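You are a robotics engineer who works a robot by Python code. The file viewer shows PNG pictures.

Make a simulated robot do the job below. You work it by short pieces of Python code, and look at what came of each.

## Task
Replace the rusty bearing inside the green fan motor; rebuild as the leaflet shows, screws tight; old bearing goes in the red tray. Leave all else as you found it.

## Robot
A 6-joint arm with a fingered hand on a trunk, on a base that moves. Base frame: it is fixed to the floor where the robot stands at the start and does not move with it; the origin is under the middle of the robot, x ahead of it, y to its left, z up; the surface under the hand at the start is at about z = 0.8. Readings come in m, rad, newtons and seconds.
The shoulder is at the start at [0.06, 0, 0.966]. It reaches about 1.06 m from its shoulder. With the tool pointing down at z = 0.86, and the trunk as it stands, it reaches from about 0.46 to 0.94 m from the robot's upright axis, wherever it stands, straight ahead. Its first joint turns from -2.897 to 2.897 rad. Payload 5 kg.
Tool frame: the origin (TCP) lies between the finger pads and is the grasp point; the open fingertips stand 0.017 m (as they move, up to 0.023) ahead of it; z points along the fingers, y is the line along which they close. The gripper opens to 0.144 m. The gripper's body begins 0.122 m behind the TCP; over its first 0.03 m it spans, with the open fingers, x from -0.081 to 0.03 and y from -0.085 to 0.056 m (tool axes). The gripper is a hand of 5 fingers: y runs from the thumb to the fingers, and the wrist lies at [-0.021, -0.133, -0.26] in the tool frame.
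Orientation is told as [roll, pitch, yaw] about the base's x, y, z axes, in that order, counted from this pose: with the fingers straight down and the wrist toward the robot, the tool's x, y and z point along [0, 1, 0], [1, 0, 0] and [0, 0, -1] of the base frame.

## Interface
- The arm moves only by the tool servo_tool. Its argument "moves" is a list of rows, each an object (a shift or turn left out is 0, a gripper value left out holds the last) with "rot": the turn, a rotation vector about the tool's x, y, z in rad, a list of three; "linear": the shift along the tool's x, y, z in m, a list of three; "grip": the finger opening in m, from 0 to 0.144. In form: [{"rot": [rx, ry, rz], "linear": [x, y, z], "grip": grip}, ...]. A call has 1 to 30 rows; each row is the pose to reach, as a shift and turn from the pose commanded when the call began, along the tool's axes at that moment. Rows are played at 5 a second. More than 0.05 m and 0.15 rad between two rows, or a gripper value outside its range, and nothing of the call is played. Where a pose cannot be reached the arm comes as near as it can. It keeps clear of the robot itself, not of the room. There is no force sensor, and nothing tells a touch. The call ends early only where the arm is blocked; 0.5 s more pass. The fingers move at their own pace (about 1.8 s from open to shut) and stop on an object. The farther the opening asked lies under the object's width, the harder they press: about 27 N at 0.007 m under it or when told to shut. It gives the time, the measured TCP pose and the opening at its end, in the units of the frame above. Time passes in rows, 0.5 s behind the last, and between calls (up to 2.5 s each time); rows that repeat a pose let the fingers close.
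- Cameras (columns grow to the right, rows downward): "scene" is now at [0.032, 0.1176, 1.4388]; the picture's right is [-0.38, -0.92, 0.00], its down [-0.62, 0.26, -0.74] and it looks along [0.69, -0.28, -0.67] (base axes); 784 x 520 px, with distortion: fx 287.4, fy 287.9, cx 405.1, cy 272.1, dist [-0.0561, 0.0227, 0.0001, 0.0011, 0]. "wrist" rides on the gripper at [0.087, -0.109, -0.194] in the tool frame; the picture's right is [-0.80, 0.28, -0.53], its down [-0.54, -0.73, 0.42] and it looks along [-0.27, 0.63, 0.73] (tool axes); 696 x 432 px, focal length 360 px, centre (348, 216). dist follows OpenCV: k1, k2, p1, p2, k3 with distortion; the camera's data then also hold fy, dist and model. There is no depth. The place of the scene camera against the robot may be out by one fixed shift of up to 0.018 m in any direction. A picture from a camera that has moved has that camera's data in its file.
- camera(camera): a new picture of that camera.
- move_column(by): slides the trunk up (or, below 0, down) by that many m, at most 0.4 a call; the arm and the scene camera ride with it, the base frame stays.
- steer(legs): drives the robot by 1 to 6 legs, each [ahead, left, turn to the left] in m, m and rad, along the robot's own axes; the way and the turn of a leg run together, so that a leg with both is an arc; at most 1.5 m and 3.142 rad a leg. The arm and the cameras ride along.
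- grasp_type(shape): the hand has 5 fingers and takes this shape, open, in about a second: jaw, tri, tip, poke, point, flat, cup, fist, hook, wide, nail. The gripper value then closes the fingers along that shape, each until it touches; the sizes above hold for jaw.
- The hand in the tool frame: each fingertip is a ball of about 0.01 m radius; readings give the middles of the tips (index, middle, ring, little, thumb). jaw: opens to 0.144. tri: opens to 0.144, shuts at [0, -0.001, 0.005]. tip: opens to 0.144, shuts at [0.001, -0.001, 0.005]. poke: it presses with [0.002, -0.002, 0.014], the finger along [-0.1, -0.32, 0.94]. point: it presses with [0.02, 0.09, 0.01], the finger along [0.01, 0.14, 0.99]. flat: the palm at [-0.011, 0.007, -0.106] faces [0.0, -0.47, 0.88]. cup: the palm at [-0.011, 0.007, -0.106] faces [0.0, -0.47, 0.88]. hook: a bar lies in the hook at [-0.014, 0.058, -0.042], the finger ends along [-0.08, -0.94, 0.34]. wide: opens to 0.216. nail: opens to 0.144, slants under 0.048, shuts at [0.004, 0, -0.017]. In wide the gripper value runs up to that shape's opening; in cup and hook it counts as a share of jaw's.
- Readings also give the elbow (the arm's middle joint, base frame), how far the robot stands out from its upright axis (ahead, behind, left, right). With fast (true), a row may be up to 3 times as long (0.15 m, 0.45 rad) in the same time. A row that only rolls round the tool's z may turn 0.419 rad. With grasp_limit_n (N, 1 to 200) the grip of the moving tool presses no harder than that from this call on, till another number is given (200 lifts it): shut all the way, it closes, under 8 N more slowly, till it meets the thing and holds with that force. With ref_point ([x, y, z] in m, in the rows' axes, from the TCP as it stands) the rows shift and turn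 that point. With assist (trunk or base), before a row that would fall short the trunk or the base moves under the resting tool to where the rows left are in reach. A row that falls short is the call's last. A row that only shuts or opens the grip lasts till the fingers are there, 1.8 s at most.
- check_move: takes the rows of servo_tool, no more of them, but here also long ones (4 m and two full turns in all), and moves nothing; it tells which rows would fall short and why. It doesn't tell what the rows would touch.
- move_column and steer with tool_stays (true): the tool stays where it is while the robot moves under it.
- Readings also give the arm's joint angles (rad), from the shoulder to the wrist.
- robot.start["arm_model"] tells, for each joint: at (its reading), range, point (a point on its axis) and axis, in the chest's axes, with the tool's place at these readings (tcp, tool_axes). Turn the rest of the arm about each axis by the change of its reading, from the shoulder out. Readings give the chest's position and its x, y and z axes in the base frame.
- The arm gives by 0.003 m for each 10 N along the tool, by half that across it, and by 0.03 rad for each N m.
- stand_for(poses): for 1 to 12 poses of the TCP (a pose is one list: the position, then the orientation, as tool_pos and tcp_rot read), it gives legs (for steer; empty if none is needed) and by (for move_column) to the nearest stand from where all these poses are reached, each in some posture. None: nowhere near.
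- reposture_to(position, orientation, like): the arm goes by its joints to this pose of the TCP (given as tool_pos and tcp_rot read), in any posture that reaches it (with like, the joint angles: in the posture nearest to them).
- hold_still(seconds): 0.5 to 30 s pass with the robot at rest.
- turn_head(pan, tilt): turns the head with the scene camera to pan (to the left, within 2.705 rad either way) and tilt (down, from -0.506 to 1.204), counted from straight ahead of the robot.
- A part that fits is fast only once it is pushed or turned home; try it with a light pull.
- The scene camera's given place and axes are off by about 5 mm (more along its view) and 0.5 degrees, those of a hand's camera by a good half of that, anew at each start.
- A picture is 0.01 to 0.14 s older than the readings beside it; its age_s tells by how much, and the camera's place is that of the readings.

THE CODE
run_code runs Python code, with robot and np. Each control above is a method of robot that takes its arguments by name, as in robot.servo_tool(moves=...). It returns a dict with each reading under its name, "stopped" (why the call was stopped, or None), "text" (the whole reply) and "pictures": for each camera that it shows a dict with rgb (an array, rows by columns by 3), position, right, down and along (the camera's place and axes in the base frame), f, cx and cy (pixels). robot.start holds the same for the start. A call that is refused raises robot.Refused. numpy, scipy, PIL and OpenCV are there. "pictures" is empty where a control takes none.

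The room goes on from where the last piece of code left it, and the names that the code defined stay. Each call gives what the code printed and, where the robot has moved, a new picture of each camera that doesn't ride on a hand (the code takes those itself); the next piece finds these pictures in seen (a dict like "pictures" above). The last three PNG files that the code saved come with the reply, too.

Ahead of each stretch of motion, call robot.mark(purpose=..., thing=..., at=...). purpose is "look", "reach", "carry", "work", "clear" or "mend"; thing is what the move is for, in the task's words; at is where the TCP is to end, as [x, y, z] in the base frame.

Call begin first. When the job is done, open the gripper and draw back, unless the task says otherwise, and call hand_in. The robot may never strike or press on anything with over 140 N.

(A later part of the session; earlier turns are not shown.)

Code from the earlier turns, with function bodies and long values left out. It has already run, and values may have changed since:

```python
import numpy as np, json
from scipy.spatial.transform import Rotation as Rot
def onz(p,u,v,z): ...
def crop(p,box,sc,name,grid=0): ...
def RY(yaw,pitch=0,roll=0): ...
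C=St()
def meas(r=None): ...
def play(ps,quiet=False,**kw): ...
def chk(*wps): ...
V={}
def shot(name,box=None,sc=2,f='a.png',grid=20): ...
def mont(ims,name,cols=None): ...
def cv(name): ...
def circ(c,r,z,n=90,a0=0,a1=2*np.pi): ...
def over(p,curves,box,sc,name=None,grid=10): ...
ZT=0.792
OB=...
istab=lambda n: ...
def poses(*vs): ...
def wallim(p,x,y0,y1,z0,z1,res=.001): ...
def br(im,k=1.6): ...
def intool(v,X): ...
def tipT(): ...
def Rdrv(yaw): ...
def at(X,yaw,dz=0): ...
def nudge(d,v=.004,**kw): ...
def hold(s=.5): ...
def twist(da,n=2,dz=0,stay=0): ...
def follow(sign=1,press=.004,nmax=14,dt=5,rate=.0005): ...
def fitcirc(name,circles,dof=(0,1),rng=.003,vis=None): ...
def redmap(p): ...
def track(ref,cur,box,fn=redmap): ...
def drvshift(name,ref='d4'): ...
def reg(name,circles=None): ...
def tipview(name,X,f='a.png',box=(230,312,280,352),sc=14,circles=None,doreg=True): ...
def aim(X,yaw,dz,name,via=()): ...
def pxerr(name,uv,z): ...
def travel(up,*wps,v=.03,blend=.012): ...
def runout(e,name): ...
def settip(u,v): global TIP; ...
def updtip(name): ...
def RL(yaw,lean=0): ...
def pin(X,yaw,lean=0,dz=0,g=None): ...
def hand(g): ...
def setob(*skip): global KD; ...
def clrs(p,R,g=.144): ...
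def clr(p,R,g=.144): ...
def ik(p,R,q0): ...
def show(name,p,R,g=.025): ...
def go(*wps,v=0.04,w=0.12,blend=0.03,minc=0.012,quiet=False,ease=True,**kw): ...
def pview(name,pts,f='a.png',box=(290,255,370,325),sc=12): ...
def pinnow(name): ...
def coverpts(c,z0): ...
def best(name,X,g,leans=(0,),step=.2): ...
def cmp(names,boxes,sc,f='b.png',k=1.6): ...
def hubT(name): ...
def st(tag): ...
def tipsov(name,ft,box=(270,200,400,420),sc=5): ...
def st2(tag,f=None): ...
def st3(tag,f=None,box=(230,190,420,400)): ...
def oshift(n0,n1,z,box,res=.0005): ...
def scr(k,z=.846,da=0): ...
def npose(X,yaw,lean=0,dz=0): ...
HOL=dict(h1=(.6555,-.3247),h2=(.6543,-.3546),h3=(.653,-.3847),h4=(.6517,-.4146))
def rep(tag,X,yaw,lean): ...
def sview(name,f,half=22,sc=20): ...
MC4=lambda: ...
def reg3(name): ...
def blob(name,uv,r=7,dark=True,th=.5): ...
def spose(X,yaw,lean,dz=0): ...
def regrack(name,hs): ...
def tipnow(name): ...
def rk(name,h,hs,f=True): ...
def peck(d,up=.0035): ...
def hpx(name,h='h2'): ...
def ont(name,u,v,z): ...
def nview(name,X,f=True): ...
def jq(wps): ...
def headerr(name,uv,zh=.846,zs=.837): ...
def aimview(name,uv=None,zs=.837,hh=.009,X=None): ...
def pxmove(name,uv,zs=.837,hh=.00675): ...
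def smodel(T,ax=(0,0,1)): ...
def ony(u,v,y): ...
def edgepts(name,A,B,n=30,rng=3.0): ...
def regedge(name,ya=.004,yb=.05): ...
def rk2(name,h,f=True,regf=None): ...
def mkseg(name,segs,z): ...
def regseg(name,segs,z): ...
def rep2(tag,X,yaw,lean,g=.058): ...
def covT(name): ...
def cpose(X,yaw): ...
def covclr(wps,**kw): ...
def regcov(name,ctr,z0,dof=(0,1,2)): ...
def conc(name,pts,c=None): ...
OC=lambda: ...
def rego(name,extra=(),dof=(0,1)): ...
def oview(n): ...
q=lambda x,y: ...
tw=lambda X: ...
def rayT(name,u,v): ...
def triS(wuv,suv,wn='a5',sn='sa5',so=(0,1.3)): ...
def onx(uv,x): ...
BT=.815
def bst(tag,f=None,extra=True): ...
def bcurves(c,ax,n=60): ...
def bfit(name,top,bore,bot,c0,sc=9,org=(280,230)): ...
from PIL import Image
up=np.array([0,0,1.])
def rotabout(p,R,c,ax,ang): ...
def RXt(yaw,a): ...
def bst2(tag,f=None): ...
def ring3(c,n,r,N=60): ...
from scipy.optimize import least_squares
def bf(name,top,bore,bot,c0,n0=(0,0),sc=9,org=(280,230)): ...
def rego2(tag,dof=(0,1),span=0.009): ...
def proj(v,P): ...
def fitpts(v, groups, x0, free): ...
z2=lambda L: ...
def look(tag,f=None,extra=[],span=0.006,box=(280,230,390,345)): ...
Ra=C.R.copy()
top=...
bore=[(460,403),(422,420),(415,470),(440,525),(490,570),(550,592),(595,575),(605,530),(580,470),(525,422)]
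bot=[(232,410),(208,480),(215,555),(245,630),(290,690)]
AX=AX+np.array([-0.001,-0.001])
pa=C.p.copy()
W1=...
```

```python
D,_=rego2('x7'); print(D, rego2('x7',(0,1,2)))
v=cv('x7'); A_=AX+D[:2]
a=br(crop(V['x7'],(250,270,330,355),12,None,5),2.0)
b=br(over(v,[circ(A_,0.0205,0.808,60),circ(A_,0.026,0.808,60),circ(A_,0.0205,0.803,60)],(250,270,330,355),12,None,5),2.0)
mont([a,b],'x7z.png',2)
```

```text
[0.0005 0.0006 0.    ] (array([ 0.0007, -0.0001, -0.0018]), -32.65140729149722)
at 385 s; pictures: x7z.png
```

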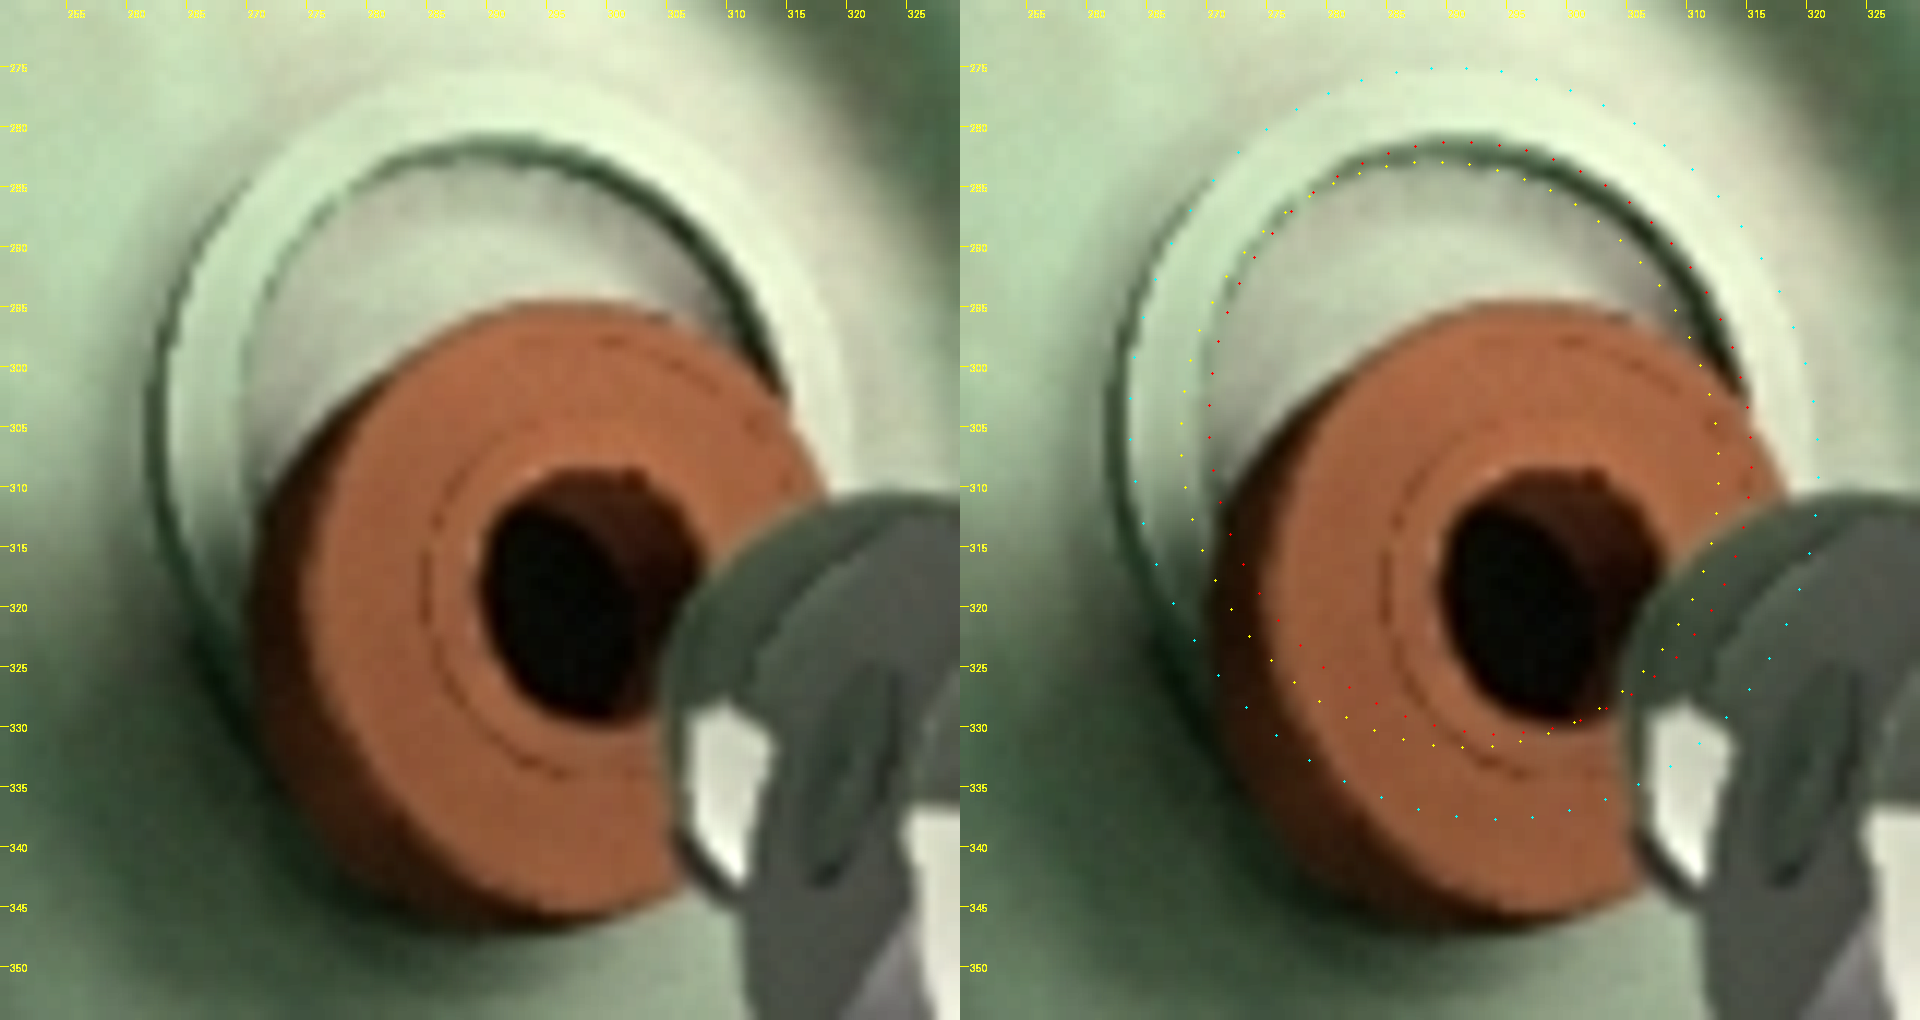

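```python
AX=AX+D[:2]; print(AX); v=cv('x7')
z12=lambda L: np.array(L,float)/12+np.array([250,270])-0.5
top=z12([(560,299),(470,318),(390,375),(330,470),(302,600),(325,735),(395,835),(480,895),(570,915),(670,890),(820,485),(780,400),(700,330)])
bore=z12([(590,467),(520,485),(480,560),(495,660),(550,715),(620,728),(700,560),(660,485)])
def lvl(v,groups,z,c0):
    def res(x):
        out=[]
        for g,r in groups:
            P=np.array([onz(v,a,b,z) for a,b in g])[:,:2]; out+=list(np.linalg.norm(P-x,axis=1)-r)
        return np.array(out)*1e3
    s=least_squares(res,c0,x_scale=1e-3); return s.x,s.fun
for z in (0.8185,0.8197):
    cb,e=lvl(v,[(top,0.02),(bore,0.0086)],z,AX+[0,0.015]); print(z,cb,(cb-AX)*1000,e.round(1))
for y in (-0.09,-0.3,-0.5,-2.6,-2.81):
    print(y,{k:round(x_,3) for k,x_ in clrs(np.r_[cb,0.822],RY(y),0.04).items() if k in('leaf','wall','stator')})
print(V['q1']['w'],V['q1'].get('ft'))
```

```text
[ 0.8099 -0.1024]
0.8185 [ 0.8033 -0.0906] [-6.6045 11.8647] [-0.1 -0.1 -0.2 -0.2  0.2  0.7  0.6  0.5  0.2 -0.7 -0.6  0.3  0.4 -0.1  0.  -0.5 -0.5 -0.3  0.1  0.   0.7]
0.8197 [ 0.8036 -0.09  ] [-6.295  12.3915] [-0.2 -0.1 -0.2 -0.3  0.1  0.7  0.5  0.4  0.1 -0.8 -0.7  0.2  0.3 -0.1  0.  -0.5 -0.5 -0.4  0.  -0.   0.6]
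-0.09 {'leaf': 0.023, 'wall': 0.107, 'stator': 0.069}
-0.3 {'leaf': 0.022, 'wall': 0.108, 'stator': 0.064}
-0.5 {'leaf': 0.026, 'wall': 0.109, 'stator': 0.06}
-2.6 {'leaf': 0.039, 'wall': -0.001, 'stator': 0.087}
-2.81 {'leaf': 0.01, 'wall': 0.004, 'stator': 0.096}
0.0296 None
at 385 s; pictures: none, as the robot has not moved
```

```python
cb=np.array([0.8035,-0.0902])
for y,l in ((-2.4,0),(-2.45,0),(-2.45,-0.1),(-2.45,-0.15),(-2.5,-0.15),(-2.45,-0.2),(0.27,0),(0.27,0.1),(0.27,-0.1)):
    print(y,l,{k:round(x_,3) for k,x_ in clrs(np.r_[cb,0.821],RL(y,l),0.04).items() if k in('leaf','wall','stator')})
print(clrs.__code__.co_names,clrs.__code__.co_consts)
chk((np.r_[cb,0.89],RL(-2.45,-0.12),0.045),(np.r_[cb,0.821],RL(-2.45,-0.12),0.045))
```

```text
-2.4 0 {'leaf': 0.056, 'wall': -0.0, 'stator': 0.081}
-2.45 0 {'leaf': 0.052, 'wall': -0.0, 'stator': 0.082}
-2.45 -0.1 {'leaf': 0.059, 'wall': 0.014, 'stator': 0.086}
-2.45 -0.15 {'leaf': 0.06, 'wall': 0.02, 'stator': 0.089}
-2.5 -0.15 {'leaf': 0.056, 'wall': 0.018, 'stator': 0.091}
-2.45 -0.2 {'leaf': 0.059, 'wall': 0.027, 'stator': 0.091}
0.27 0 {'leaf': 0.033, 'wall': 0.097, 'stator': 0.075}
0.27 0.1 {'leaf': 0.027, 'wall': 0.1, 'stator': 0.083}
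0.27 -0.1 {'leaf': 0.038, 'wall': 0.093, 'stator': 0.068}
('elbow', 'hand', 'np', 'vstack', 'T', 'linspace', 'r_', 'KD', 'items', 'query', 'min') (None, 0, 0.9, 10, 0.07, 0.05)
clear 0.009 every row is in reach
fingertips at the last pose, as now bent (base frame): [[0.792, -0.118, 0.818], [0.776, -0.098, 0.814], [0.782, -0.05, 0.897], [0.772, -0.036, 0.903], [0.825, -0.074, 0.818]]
at 385 s; pictures: scene
```

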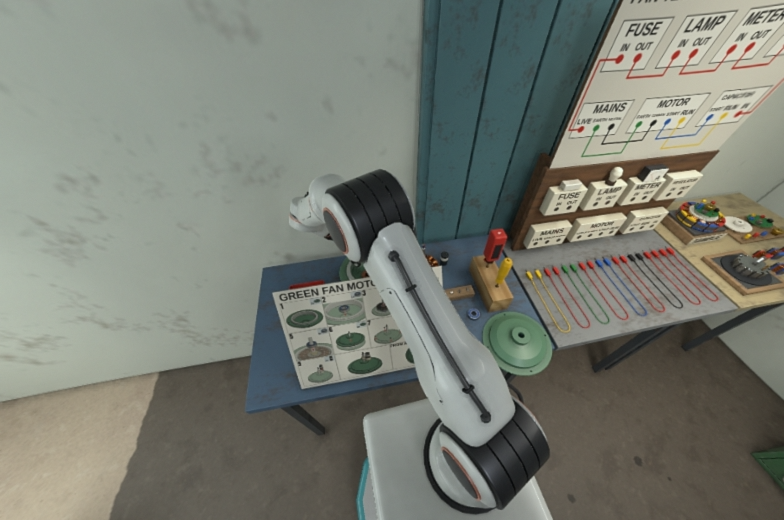

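```python
robot.mark(purpose='mend',thing='rusty bearing',at=[float(cb[0]),float(cb[1]),0.84])
C.last=robot.grasp_type(shape='tip'); C.g=0.144
Rq=RL(-2.45,-0.14)@Rot.from_rotvec([-0.015,0,0]).as_matrix()
BP=np.array([0.001,-0.0005,0.0045])
def tcpfor(c,z,R,BP=BP): return np.r_[c,z]-R@BP
go((tcpfor(cb,0.880,Rq),Rq,0.046),v=0.03,w=0.13)
play([(C.p,C.R,0.046)]+[(tcpfor(cb,z,Rq),Rq,0.046) for z in (0.872,0.858,0.845,0.837)],grasp_limit_n=12)
def look(tag,f=None,extra=[],span=0.006,box=(280,230,390,345),idx=(0,4)):
    shot(tag,f=None); V[tag]['ft']=[C.last['fingertips'][i] for i in idx]
    D,s_=rego2(tag,span=span); v=cv(tag)
    mp,mR=V[tag]['mp'],V[tag]['mR']; W=np.array(V[tag]['ft'])@mR.T+mp
    print(tag,'w',V[tag]['w'],'D',(D*1000).round(1),'score %.1f'%s_,'ft',(np.array(V[tag]['ft'])*1000).round(1).tolist(),'tips in motor',((W-np.r_[AX+D[:2],0])*1000).round(1).tolist())
    if f: br(over(v,[circ(AX+D[:2],0.0205,0.808,50),circ(AX+D[:2],0.026,0.808,60)]+[e+D for e in extra],box,9,None,10),2.2).save(f)
    return D
D=look('y0','y0s.png',[circ(cb,0.02,0.8195,50),circ(cb,0.0086,0.8195,24)])
br(Image.fromarray(V['y0']['rgb']).resize((1392,864),Image.LANCZOS),1.2).save('y0f.png')
```

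```text
t 388.6 pos [ 0.8027 -0.09    0.8846] rot [0.145, -0.017, -2.453] w 0.0484 err mm [ 0.6 -0.8  0.3] mrad [-5.2 -1.5 -0.8] 
t 389.9 pos [ 0.8017 -0.0896  0.8424] rot [0.138, -0.017, -2.452] w 0.0484 err mm [-0.4 -0.4  1.1] mrad [0.2 2.9 0.1] 
y0 w 0.0484 D [-0.3 -1.   0. ] score -35.5 ft [[-0.5, 33.3, 4.9], [-0.3, -33.5, 4.0]] tips in motor [[-33.6, -7.6, 838.0], [18.0, 34.9, 837.8]]
at 390 s; pictures: scene, y0s.png, y0f.png
```

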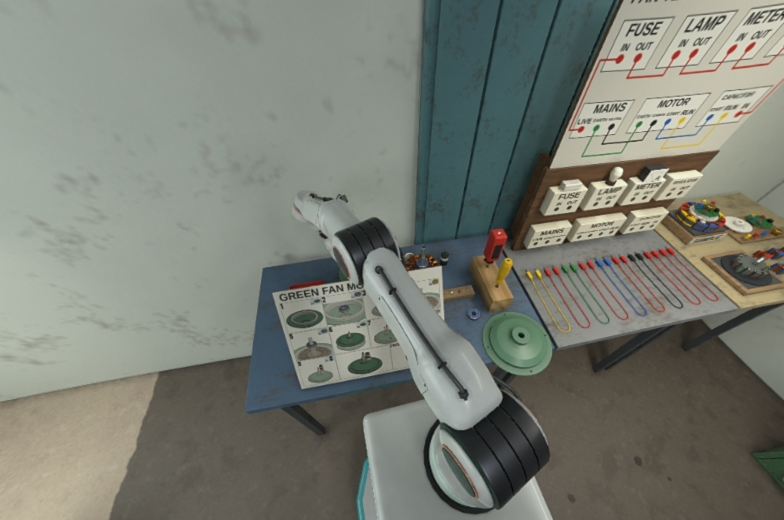

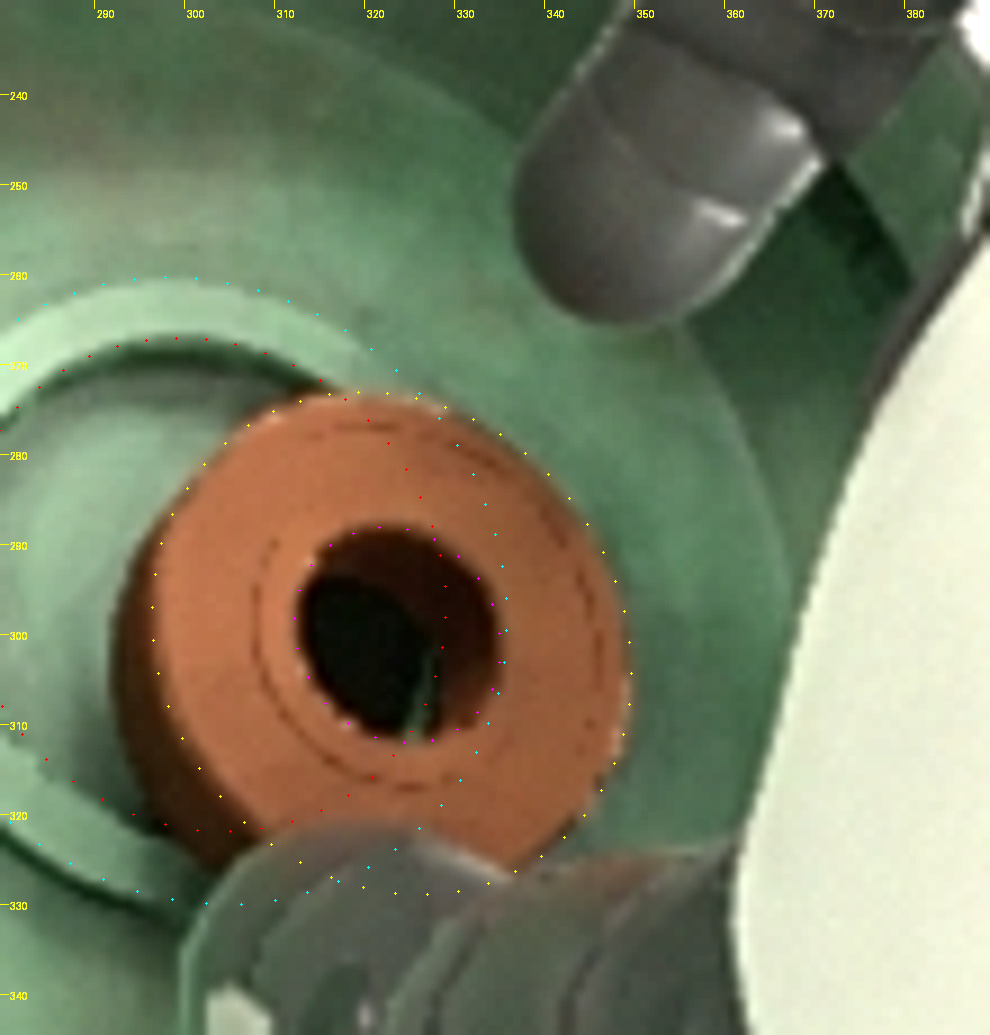

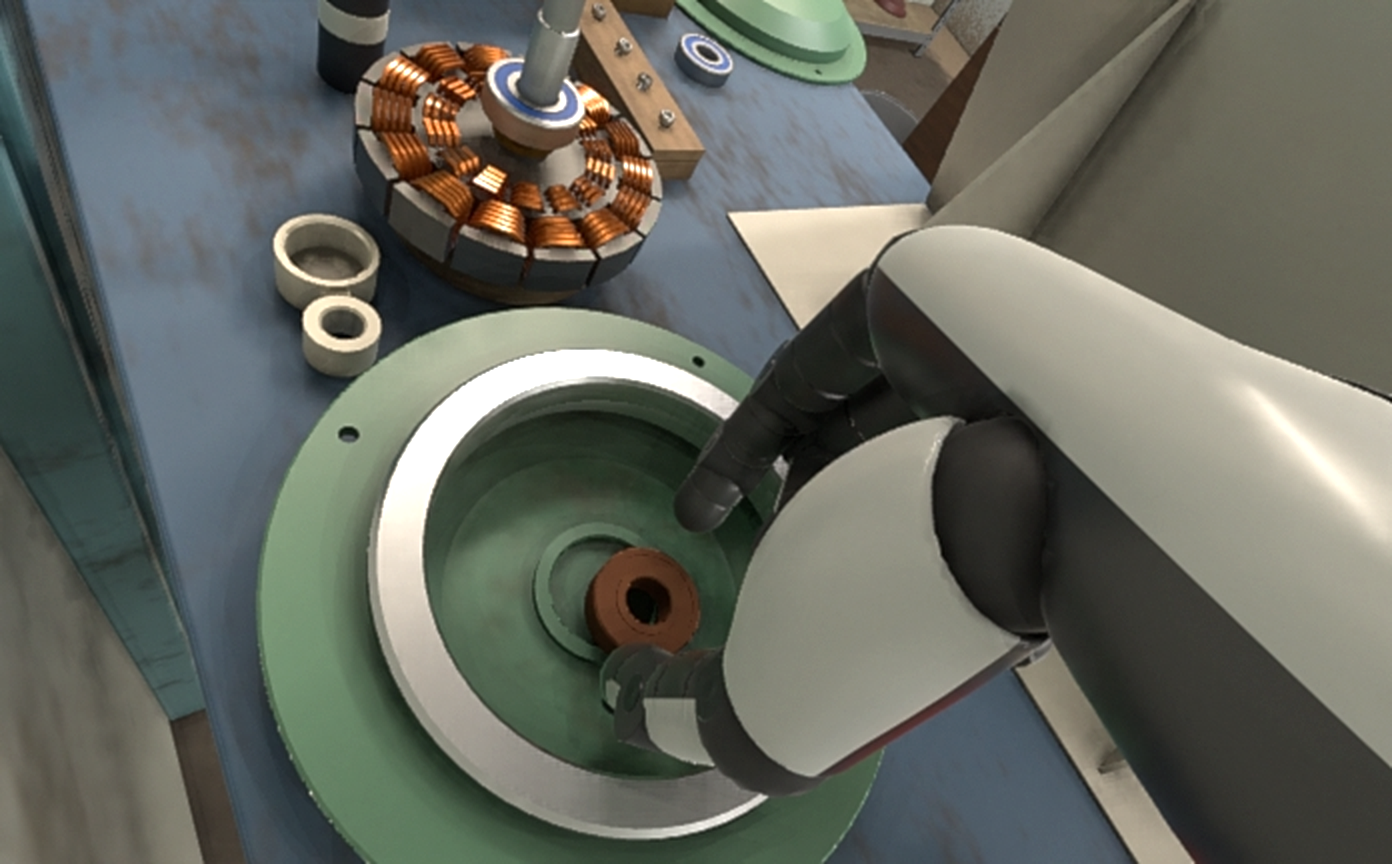

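```python
robot.mark(purpose='reach',thing='rusty bearing',at=[0.804,-0.09,0.82])
pa=C.p+np.array([0.0024,-0.0006,0])
play([(pa-up*d,Rq,0.046) for d in (0.006,0.014,0.020,0.0225)])
D=look('y1','y1s.png',[circ(cb,0.02,0.8195,50),circ(cb,0.0086,0.8195,24)])
```

```text
t 390.9 pos [ 0.8034 -0.0894  0.8215] rot [0.138, -0.015, -2.452] w 0.0484 err mm [-1.1  0.4  2.7] mrad [1.5 1.4 0.1] 
y1 w 0.0484 D [-0.2 -0.8  0. ] score -37.1 ft [[-0.5, 33.3, 4.9], [-0.3, -33.5, 4.0]] tips in motor [[-31.9, -7.5, 817.1], [19.7, 34.9, 817.0]]
at 391 s; pictures: scene, y1s.png
```

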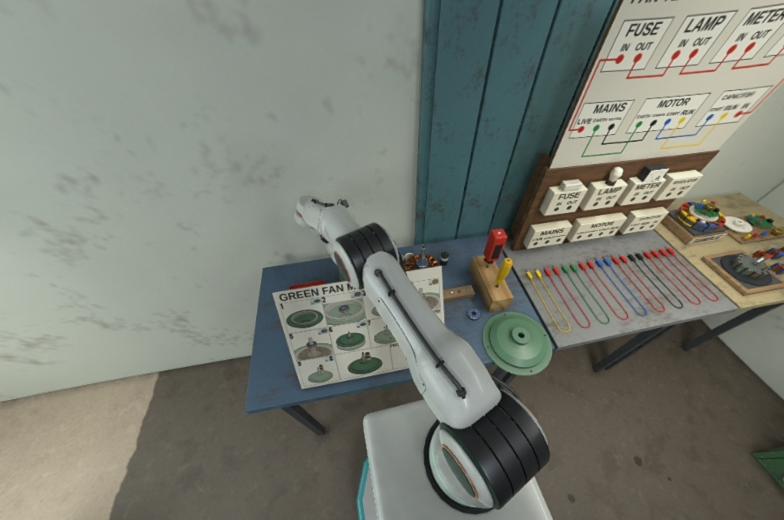

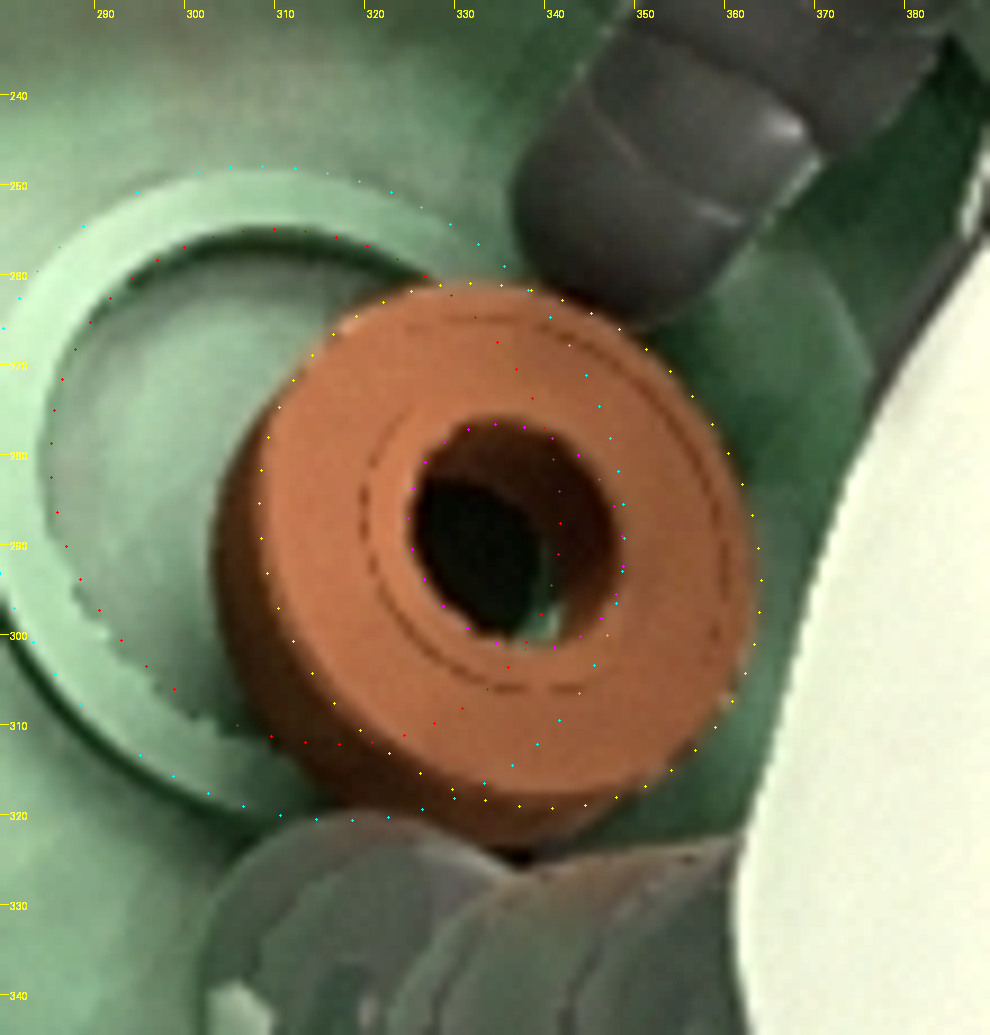

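```python
robot.mark(purpose='carry',thing='rusty bearing',at=[0.804,-0.09,0.842])
pa=C.p-up*0.001
play([(pa,Rq,0.043),(pa,Rq,0.030),(pa,Rq,0.030)]+[(pa+up*d,Rq,0.030) for d in (0.003,0.008,0.015,0.023)],grasp_limit_n=12)
D=look('y2','y2s.png')
```

```text
t 393.0 pos [ 0.8045 -0.0906  0.8436] rot [0.138, -0.015, -2.452] w 0.0373 err mm [-0.  -0.8  2.8] mrad [1.5 1.4 0.1] 
y2 w 0.0373 D [-0.3 -0.9  0. ] score -34.9 ft [[-0.1, 28.2, 5.0], [0.3, -28.1, 3.4]] tips in motor [[-26.5, -5.7, 839.1], [17.1, 30.0, 839.9]]
at 393 s; pictures: scene, y2s.png
```

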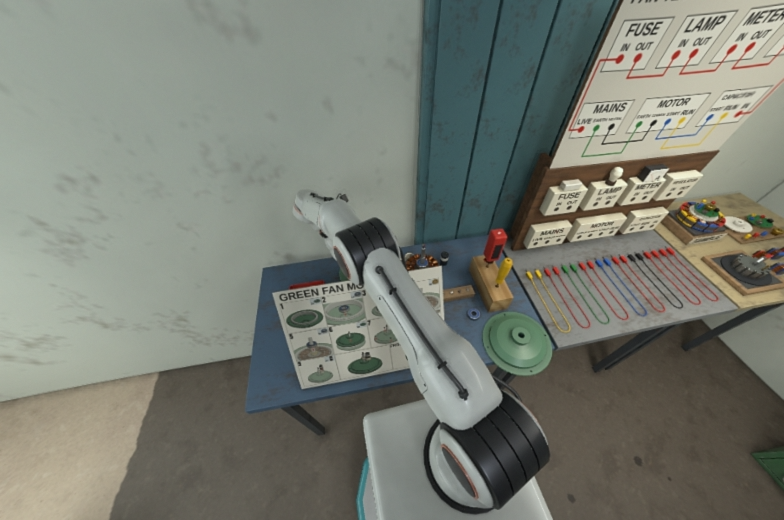

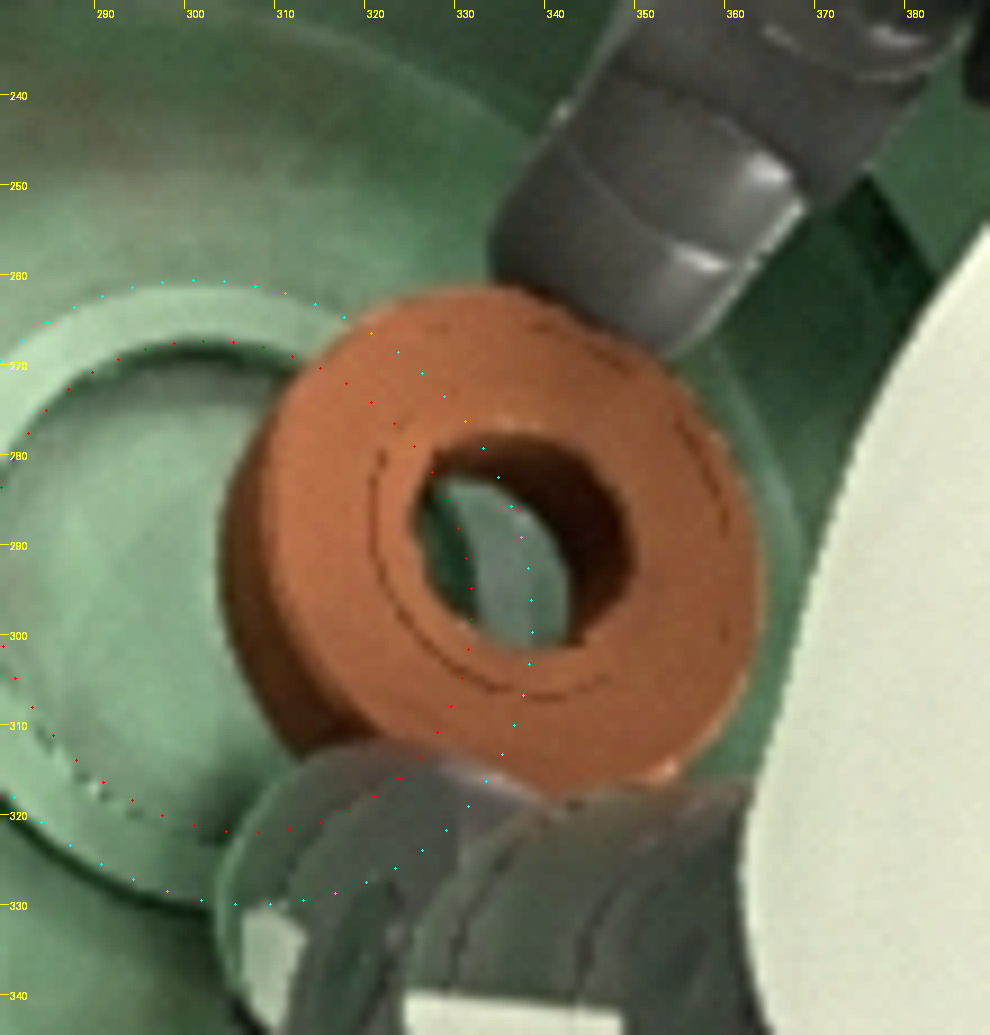

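```python
robot.mark(purpose='carry',thing='old bearing to the red tray',at=[0.77,0.125,0.82])
TR=np.array([0.77,0.125])
W1=[(tcpfor(cb,0.885,Rq),Rq,0.030),(tcpfor(TR,0.885,Rq),Rq,0.030),(tcpfor(TR,0.838,Rq),Rq,0.030)]
chk(*W1,(tcpfor(TR,0.815,Rq),Rq,0.030))
for w_ in W1+[(tcpfor(TR,0.815,Rq),Rq,0.030)]: print({k:round(x_,3) for k,x_ in clrs(w_[0],w_[1],0.04).items() if k in('leaf','wall')})
```

```text
clear -0.024 would fall short: row 7, 8, 9, 10, 11 (row 7: joint 5 at its end (1 is at the shoulder); short by 0.039 m and 0.0 rad; no clear posture reaches the last pose from here; it does with the base 0.071 m ahead and 0.071 to the left; it does with the tool turned by [0.332, -0.401, 0.07] rad about the base axes; with assist the robot looks for a place from which the rows are in reach)
fingertips at the last pose, as now bent (base frame): [[0.747, 0.107, 0.816], [0.757, 0.146, 0.901], [0.744, 0.168, 0.906], [0.734, 0.183, 0.911], [0.791, 0.143, 0.816]]
{'leaf': 0.102, 'wall': 0.017}
{'leaf': 0.02, 'wall': 0.059}
{'leaf': -0.009, 'wall': 0.06}
{'leaf': -0.024, 'wall': 0.06}
at 393 s; pictures: scene
```

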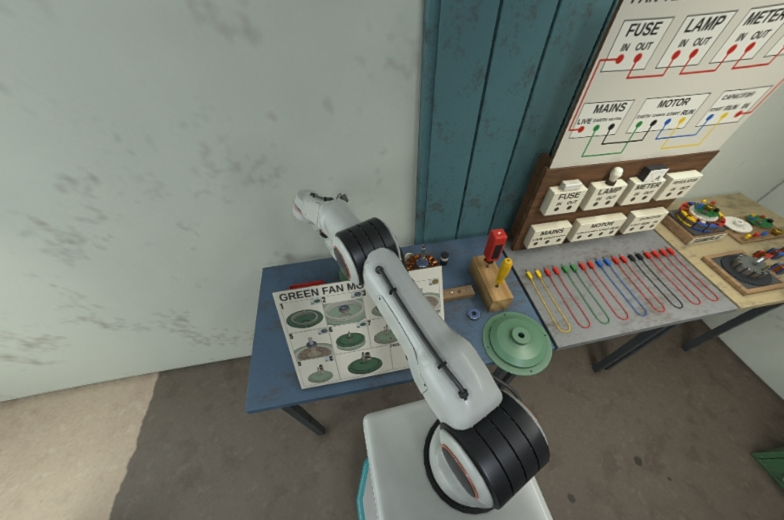

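```python
for y in (-1.7,-1.4,-1.1):
  for l in (-0.14,0,0.1):
    R_=RL(y,l)@Rot.from_rotvec([-0.015,0,0]).as_matrix()
    print(y,l,{k:round(x_,3) for k,x_ in clrs(tcpfor(TR,0.815,R_),R_,0.05).items() if k in('leaf','wall')})
Rr=RL(-1.3,-0.04)@Rot.from_rotvec([-0.015,0,0]).as_matrix()
chk((tcpfor(cb,0.885,Rq),Rq,0.030),(tcpfor(TR,0.885,Rr),Rr,0.030),(tcpfor(TR,0.815,Rr),Rr,0.030))
```

```text
-1.7 -0.14 {'leaf': 0.019, 'wall': 0.118}
-1.7 0 {'leaf': 0.015, 'wall': 0.089}
-1.7 0.1 {'leaf': -0.022, 'wall': 0.069}
-1.4 -0.14 {'leaf': 0.02, 'wall': 0.155}
-1.4 0 {'leaf': 0.026, 'wall': 0.126}
-1.4 0.1 {'leaf': 0.021, 'wall': 0.107}
-1.1 -0.14 {'leaf': 0.006, 'wall': 0.176}
-1.1 0 {'leaf': 0.021, 'wall': 0.166}
-1.1 0.1 {'leaf': 0.025, 'wall': 0.152}
clear 0.016 every row is in reach
fingertips at the last pose, as now bent (base frame): [[0.777, 0.097, 0.816], [0.753, 0.124, 0.903], [0.729, 0.121, 0.911], [0.712, 0.118, 0.917], [0.762, 0.151, 0.816]]
at 393 s; pictures: scene
```

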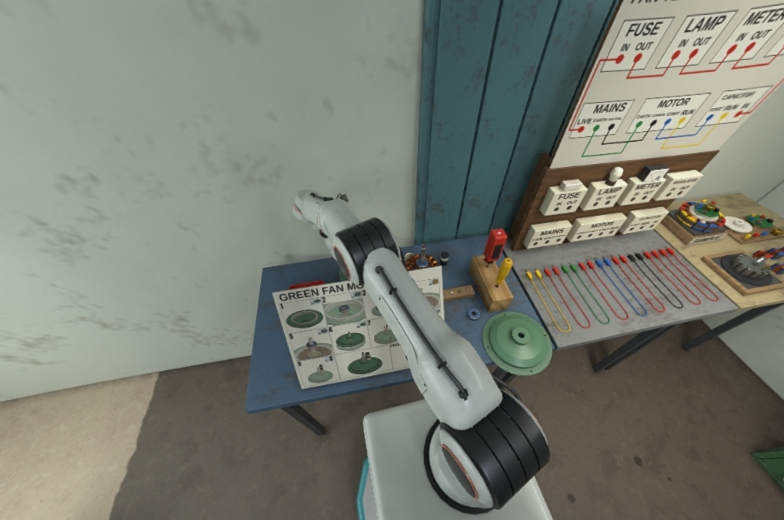

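```python
TR=np.array([0.776,0.12])
Rr=RL(-1.4,-0.07)@Rot.from_rotvec([-0.015,0,0]).as_matrix()
go((tcpfor(cb,0.885,Rq),Rq,0.030),(tcpfor(TR,0.885,Rr),Rr,0.030),(tcpfor(TR,0.838,Rr),Rr,0.030),v=0.03,w=0.12)
shot('y3',f=None); v=cv('y3')
br(over(v,[circ(TR,0.02,0.802,30)],(150,90,520,432),3,None,20),1.2).save('y3f.png')
```

```text
t 396.1 pos [0.7737 0.1181 0.8436] rot [0.068, -0.016, -1.404] w 0.0351 err mm [-1.1 -1.3  1.2] mrad [-1.4  1.8 -3. ]
at 396 s; pictures: scene, y3f.png
```

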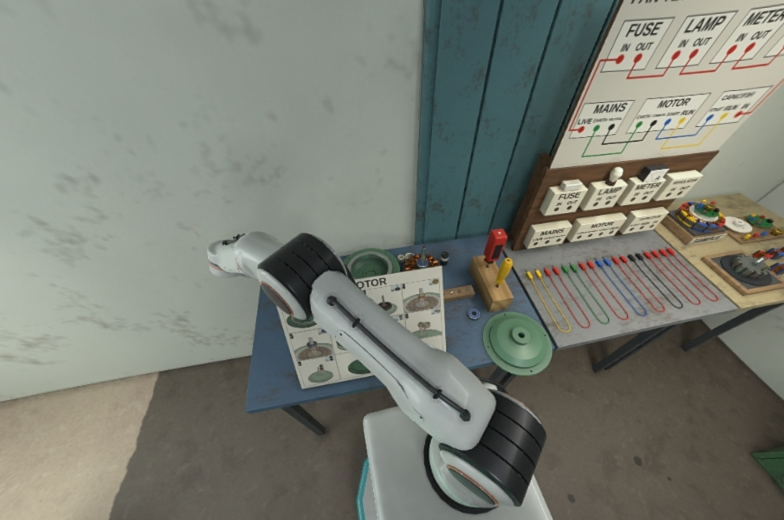

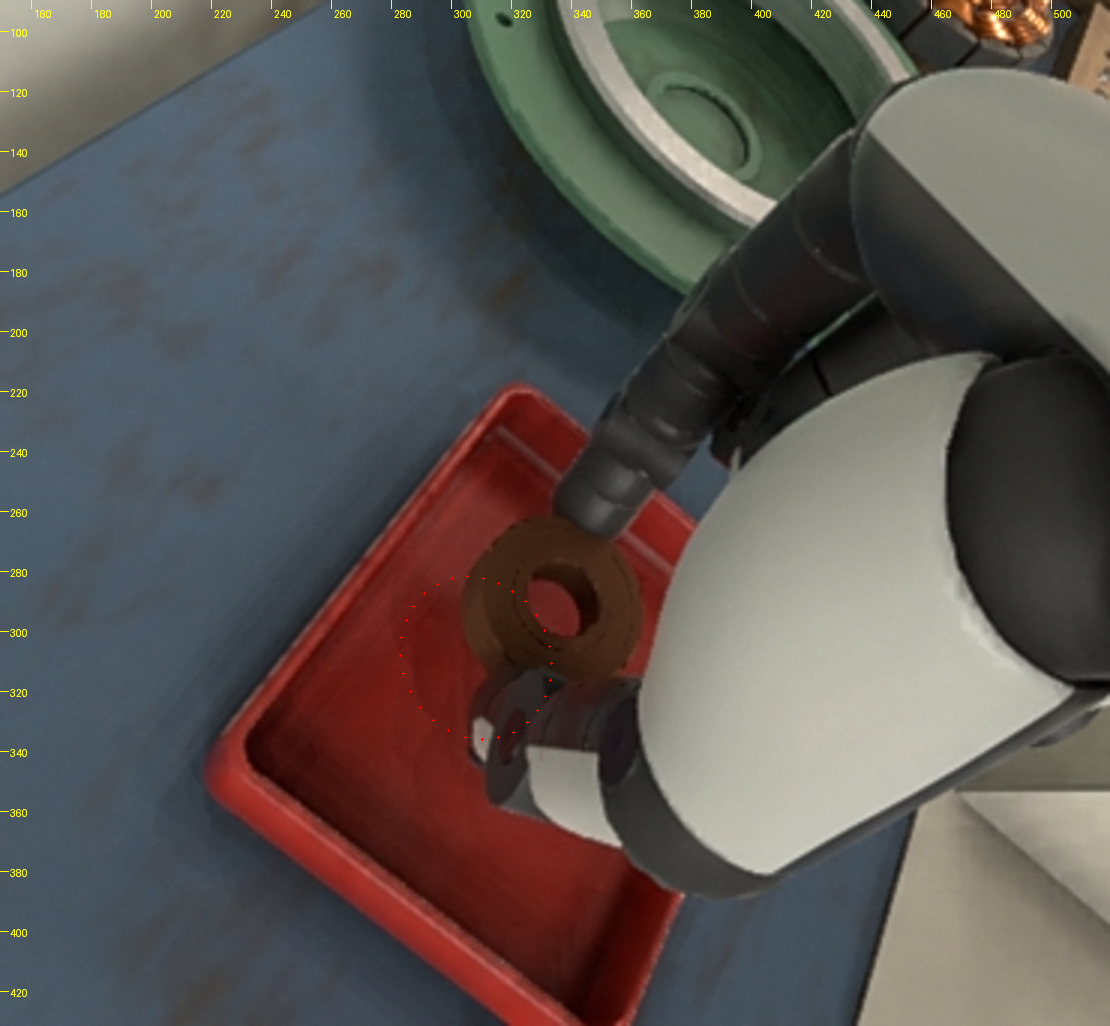

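```python
z3=lambda a,b:(a/3+150-.5,b/3+90-.5)
for z in (0.815,0.82,0.825):
    print(z,[np.round(onz(v,*z3(a,b),z),3) for a,b in ((520,392),(240,750),(690,525),(600,1020))])
print('floor corner',np.round(onz(v,*z3(485,440),0.802),3))
```

```text
0.815 [array([0.807, 0.058, 0.815]), array([0.81 , 0.174, 0.815]), array([0.747, 0.057, 0.815]), array([0.717, 0.175, 0.815])]
0.82 [array([0.807, 0.062, 0.82 ]), array([0.81 , 0.175, 0.82 ]), array([0.748, 0.061, 0.82 ]), array([0.719, 0.177, 0.82 ])]
0.825 [array([0.808, 0.066, 0.825]), array([0.811, 0.177, 0.825]), array([0.75 , 0.065, 0.825]), array([0.721, 0.178, 0.825])]
floor corner [0.806 0.068 0.802]
at 396 s; pictures: none, as the robot has not moved
```

```python
TR=np.array([0.769,0.124])
play([(tcpfor(TR,z,Rr),Rr,0.030) for z in (0.830,0.821,0.816,0.8135)])
mp,mR=meas(); print('tips z',(np.array([C.last['fingertips'][i] for i in (0,4)])@mR.T+mp)[:,2], C.last['fingertips'])
shot('y4',f=None)
robot.mark(purpose='clear',thing='old bearing',at=[0.769,0.124,0.88])
pa=C.p.copy()
play([(pa,Rr,0.047),(pa+up*0.004,Rr,0.05),(pa+up*0.02,Rr,0.05),(pa+up*0.045,Rr,0.05),(pa+up*0.06,Rr,0.05)])
shot('y5',f=None)
mont([br(crop(V[k],(180,150,440,432),3,None,20),1.5) for k in ('y4','y5')],'y45.png',2)
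NB=np.array([0.5656,-0.4047])
print(HOL)
for y in (-2.0,-2.2,-2.45,-2.7,-2.9):
    R_=RY(y); print(y,{k:round(x_,3) for k,x_ in clrs(tcpfor(NB,0.812,R_),R_,0.05).items() if x_<0.1})
```

```text
t 397.2 pos [0.7683 0.1226 0.8203] rot [0.072, -0.011, -1.402] w 0.035 err mm [ 0.5 -0.8  2.4] mrad [ 4.2 -1.3 -0.9] 
tips z [0.8145 0.8164] [[0.0005, 0.0281, 0.0062], [-0.0119, -0.0034, -0.0839], [-0.0349, -0.0057, -0.0929], [-0.0531, -0.0083, -0.1001], [-0.0004, -0.0268, 0.0036]]
t 399.5 pos [0.7697 0.1237 0.8796] rot [0.07, -0.014, -1.404] w 0.0501 err mm [1.9 0.3 1.7] mrad [ 0.9  0.2 -3. ] 
{'h1': (0.6555, -0.3247), 'h2': (0.6543, -0.3546), 'h3': (0.6532052611698513, -0.3846775003025717), 'h4': (0.6517, -0.4146)}
-2.0 {'leaf': -0.031, 'yel': 0.04, 'block': -0.001, 'coverP': 0.009, 'rack': 0.038, 'stator': 0.076}
-2.2 {'leaf': -0.005, 'red': 0.092, 'yel': 0.047, 'block': 0.009, 'coverP': 0.007, 'rack': 0.031, 'stator': 0.086}
-2.45 {'leaf': 0.021, 'red': 0.055, 'yel': 0.057, 'block': 0.021, 'coverP': 0.005, 'rack': 0.023}
-2.7 {'leaf': 0.047, 'red': 0.019, 'yel': 0.061, 'block': 0.033, 'coverP': 0.006, 'rack': 0.017, 'stator': 0.098}
-2.9 {'leaf': 0.063, 'red': -0.009, 'yel': 0.059, 'block': 0.041, 'coverP': 0.009, 'rack': 0.015, 'stator': 0.099}
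at 400 s; pictures: scene, y45.png
```

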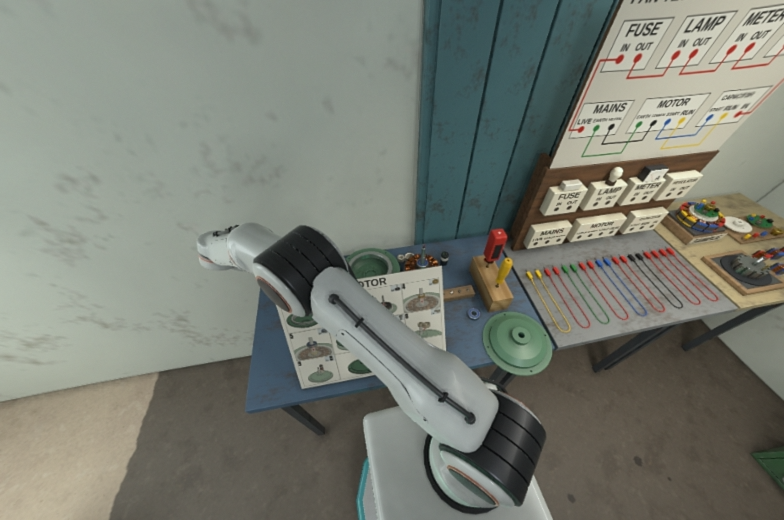

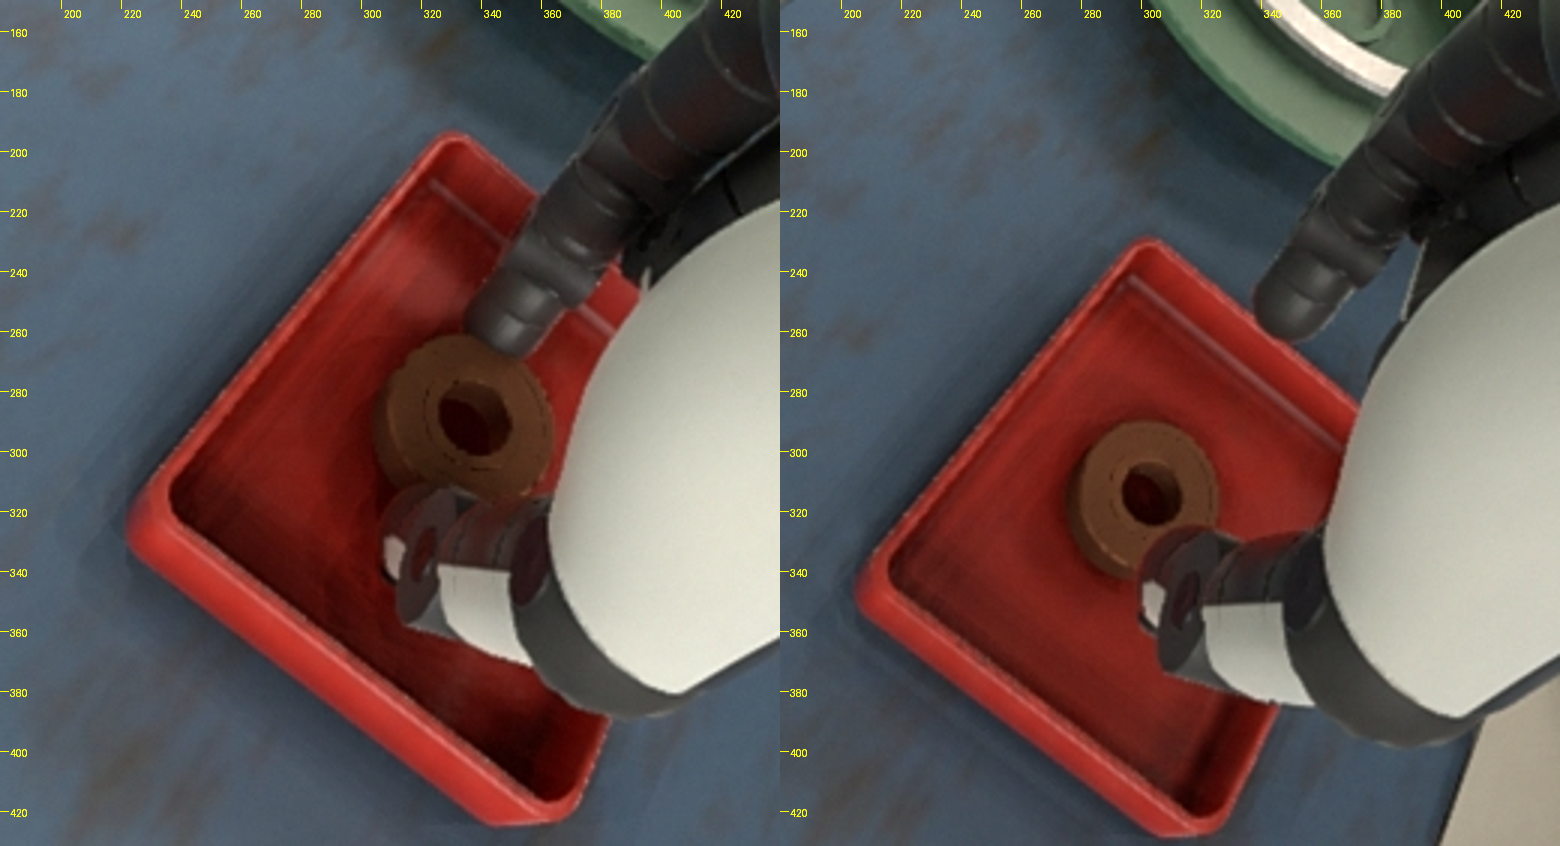

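```python
print({k:(np.array(o).min(0).round(3),np.array(o).max(0).round(3)) for k,o in OB.items()})
Rn_=RY(-2.55)@Rot.from_rotvec([-0.01,0,0]).as_matrix()
W1=[(np.array([0.785,-0.05,0.97]),RY(-1.65),0.05),(np.array([0.74,-0.27,1.02]),RY(-2.15),0.05),(np.array([0.61,-0.385,0.99]),RY(-2.5),0.05),(tcpfor(NB,0.91,Rn_),Rn_,0.05),(tcpfor(NB,0.84,Rn_),Rn_,0.05)]
chk(*W1,(tcpfor(NB,0.811,Rn_),Rn_,0.05))
def pathclr(W,g=0.05,n=6):
    p0_,R0_=C.p,C.R; best={}
    for (p1_,R1_,g_) in W:
        rv=Rot.from_matrix(R1_@R0_.T).as_rotvec()
        for s in np.linspace(0,1,n+1)[1:]:
            p_=p0_+(p1_-p0_)*s; R_=Rot.from_rotvec(rv*s).as_matrix()@R0_
            for k,x_ in clrs(p_,R_,g).items():
                if k not in best or x_<best[k][0]: best[k]=(round(x_,3),p_.round(3).tolist())
        p0_,R0_=p1_,R1_
    for k,b in best.items():
        if b[0]<0.06: print(k,b)
pathclr(W1)
```

```text
{'leaf': (array([ 0.436, -0.268,  0.795]), array([0.601, 0.158, 1.07 ])), 'red': (array([ 0.679, -0.517,  0.905]), array([ 0.719, -0.479,  1.025])), 'yel': (array([ 0.601, -0.511,  0.885]), array([ 0.63 , -0.481,  0.985])), 'block': (array([ 0.561, -0.534,  0.81 ]), array([ 0.753, -0.457,  0.869])), 'wall': (array([ 0.923, -0.605,  0.8  ]), array([0.993, 0.34 , 1.34 ])), 'shaft': (array([ 0.805, -0.098,  0.88 ]), array([ 0.819, -0.084,  0.95 ])), 'cap': (array([ 0.79 , -0.394,  0.81 ]), array([ 0.817, -0.366,  0.85 ])), 'coverP': (array([ 0.336, -0.609,  0.805]), array([ 0.551, -0.394,  0.847])), 'rack': (array([ 0.631, -0.435,  0.822]), array([ 0.677, -0.307,  0.822])), 'stator': (array([ 0.701, -0.349,  0.846]), array([ 0.833, -0.218,  0.96 ])), 'rotor': (array([ 0.703, -0.199,  0.83 ]), array([0.918, 0.016, 0.844]))}
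clear 0.005 every row is in reach
fingertips at the last pose, as now bent (base frame): [[0.535, -0.424, 0.811], [0.563, -0.39, 0.884], [0.554, -0.369, 0.895], [0.547, -0.355, 0.904], [0.595, -0.384, 0.812]]
leaf (0.033, [0.653, -0.347, 1.0])
red (0.045, [0.565, -0.404, 0.845])
yel (0.059, [0.565, -0.404, 0.845])
block (0.026, [0.565, -0.404, 0.845])
coverP (0.028, [0.565, -0.404, 0.845])
rack (0.033, [0.565, -0.404, 0.845])
stator (0.048, [0.718, -0.289, 1.015])
at 400 s; pictures: scene
```

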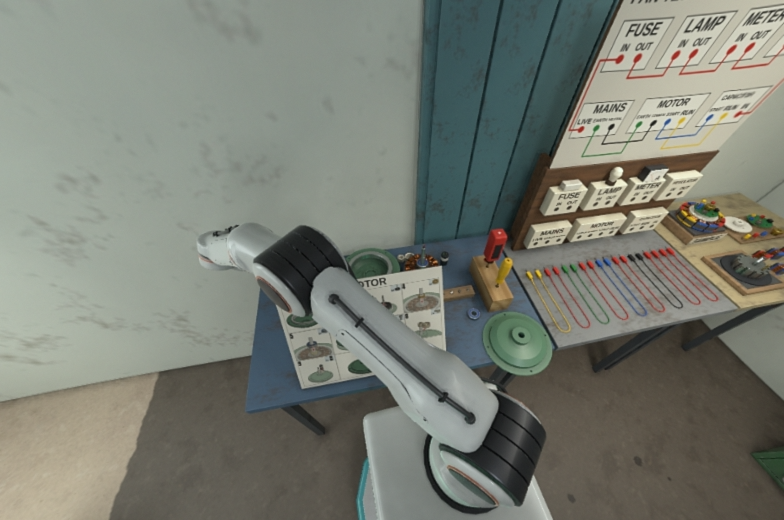

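```python
robot.mark(purpose='reach',thing='new bearing',at=[float(NB[0]),float(NB[1]),0.816])
W1=[(np.array([0.787,-0.05,0.97]),RY(-1.65),0.05),(np.array([0.75,-0.285,1.03]),RY(-2.15),0.05),(np.array([0.615,-0.395,1.0]),RY(-2.52),0.05),(tcpfor(NB,0.915,Rn_),Rn_,0.05),(tcpfor(NB,0.836,Rn_),Rn_,0.05)]
pathclr(W1)
go(*W1,v=0.04,w=0.12)
shot('z0',f=None); v=cv('z0')
mp,mR=meas(); print((np.array([C.last['fingertips'][i] for i in (0,4)])@mR.T+mp).round(4))
br(over(v,[circ(NB,0.02,ZT+0.012,50),circ(NB,0.0086,ZT+0.012,24)],(280,230,390,345),9,None,10),1.6).save('z0s.png')
br(Image.fromarray(V['z0']['rgb']).resize((1392,864),Image.LANCZOS),1.2).save('z0f.png')
```

```text
leaf (0.039, [0.565, -0.404, 0.906])
red (0.044, [0.565, -0.404, 0.841])
yel (0.059, [0.565, -0.404, 0.841])
block (0.026, [0.565, -0.404, 0.841])
wall (0.054, [0.756, -0.246, 1.02])
coverP (0.025, [0.565, -0.404, 0.841])
rack (0.032, [0.565, -0.404, 0.841])
stator (0.049, [0.756, -0.246, 1.02])
t 404.6 pos [ 0.5635 -0.4052  0.8407] rot [0.0, -0.011, -2.554] w 0.0501 err mm [-1.2 -1.1  0.2] mrad [-0.6  0.8 -4. ] 
[[ 0.5348 -0.4246  0.8349]
 [ 0.5942 -0.385   0.8362]]
at 405 s; pictures: scene, z0s.png, z0f.png
```

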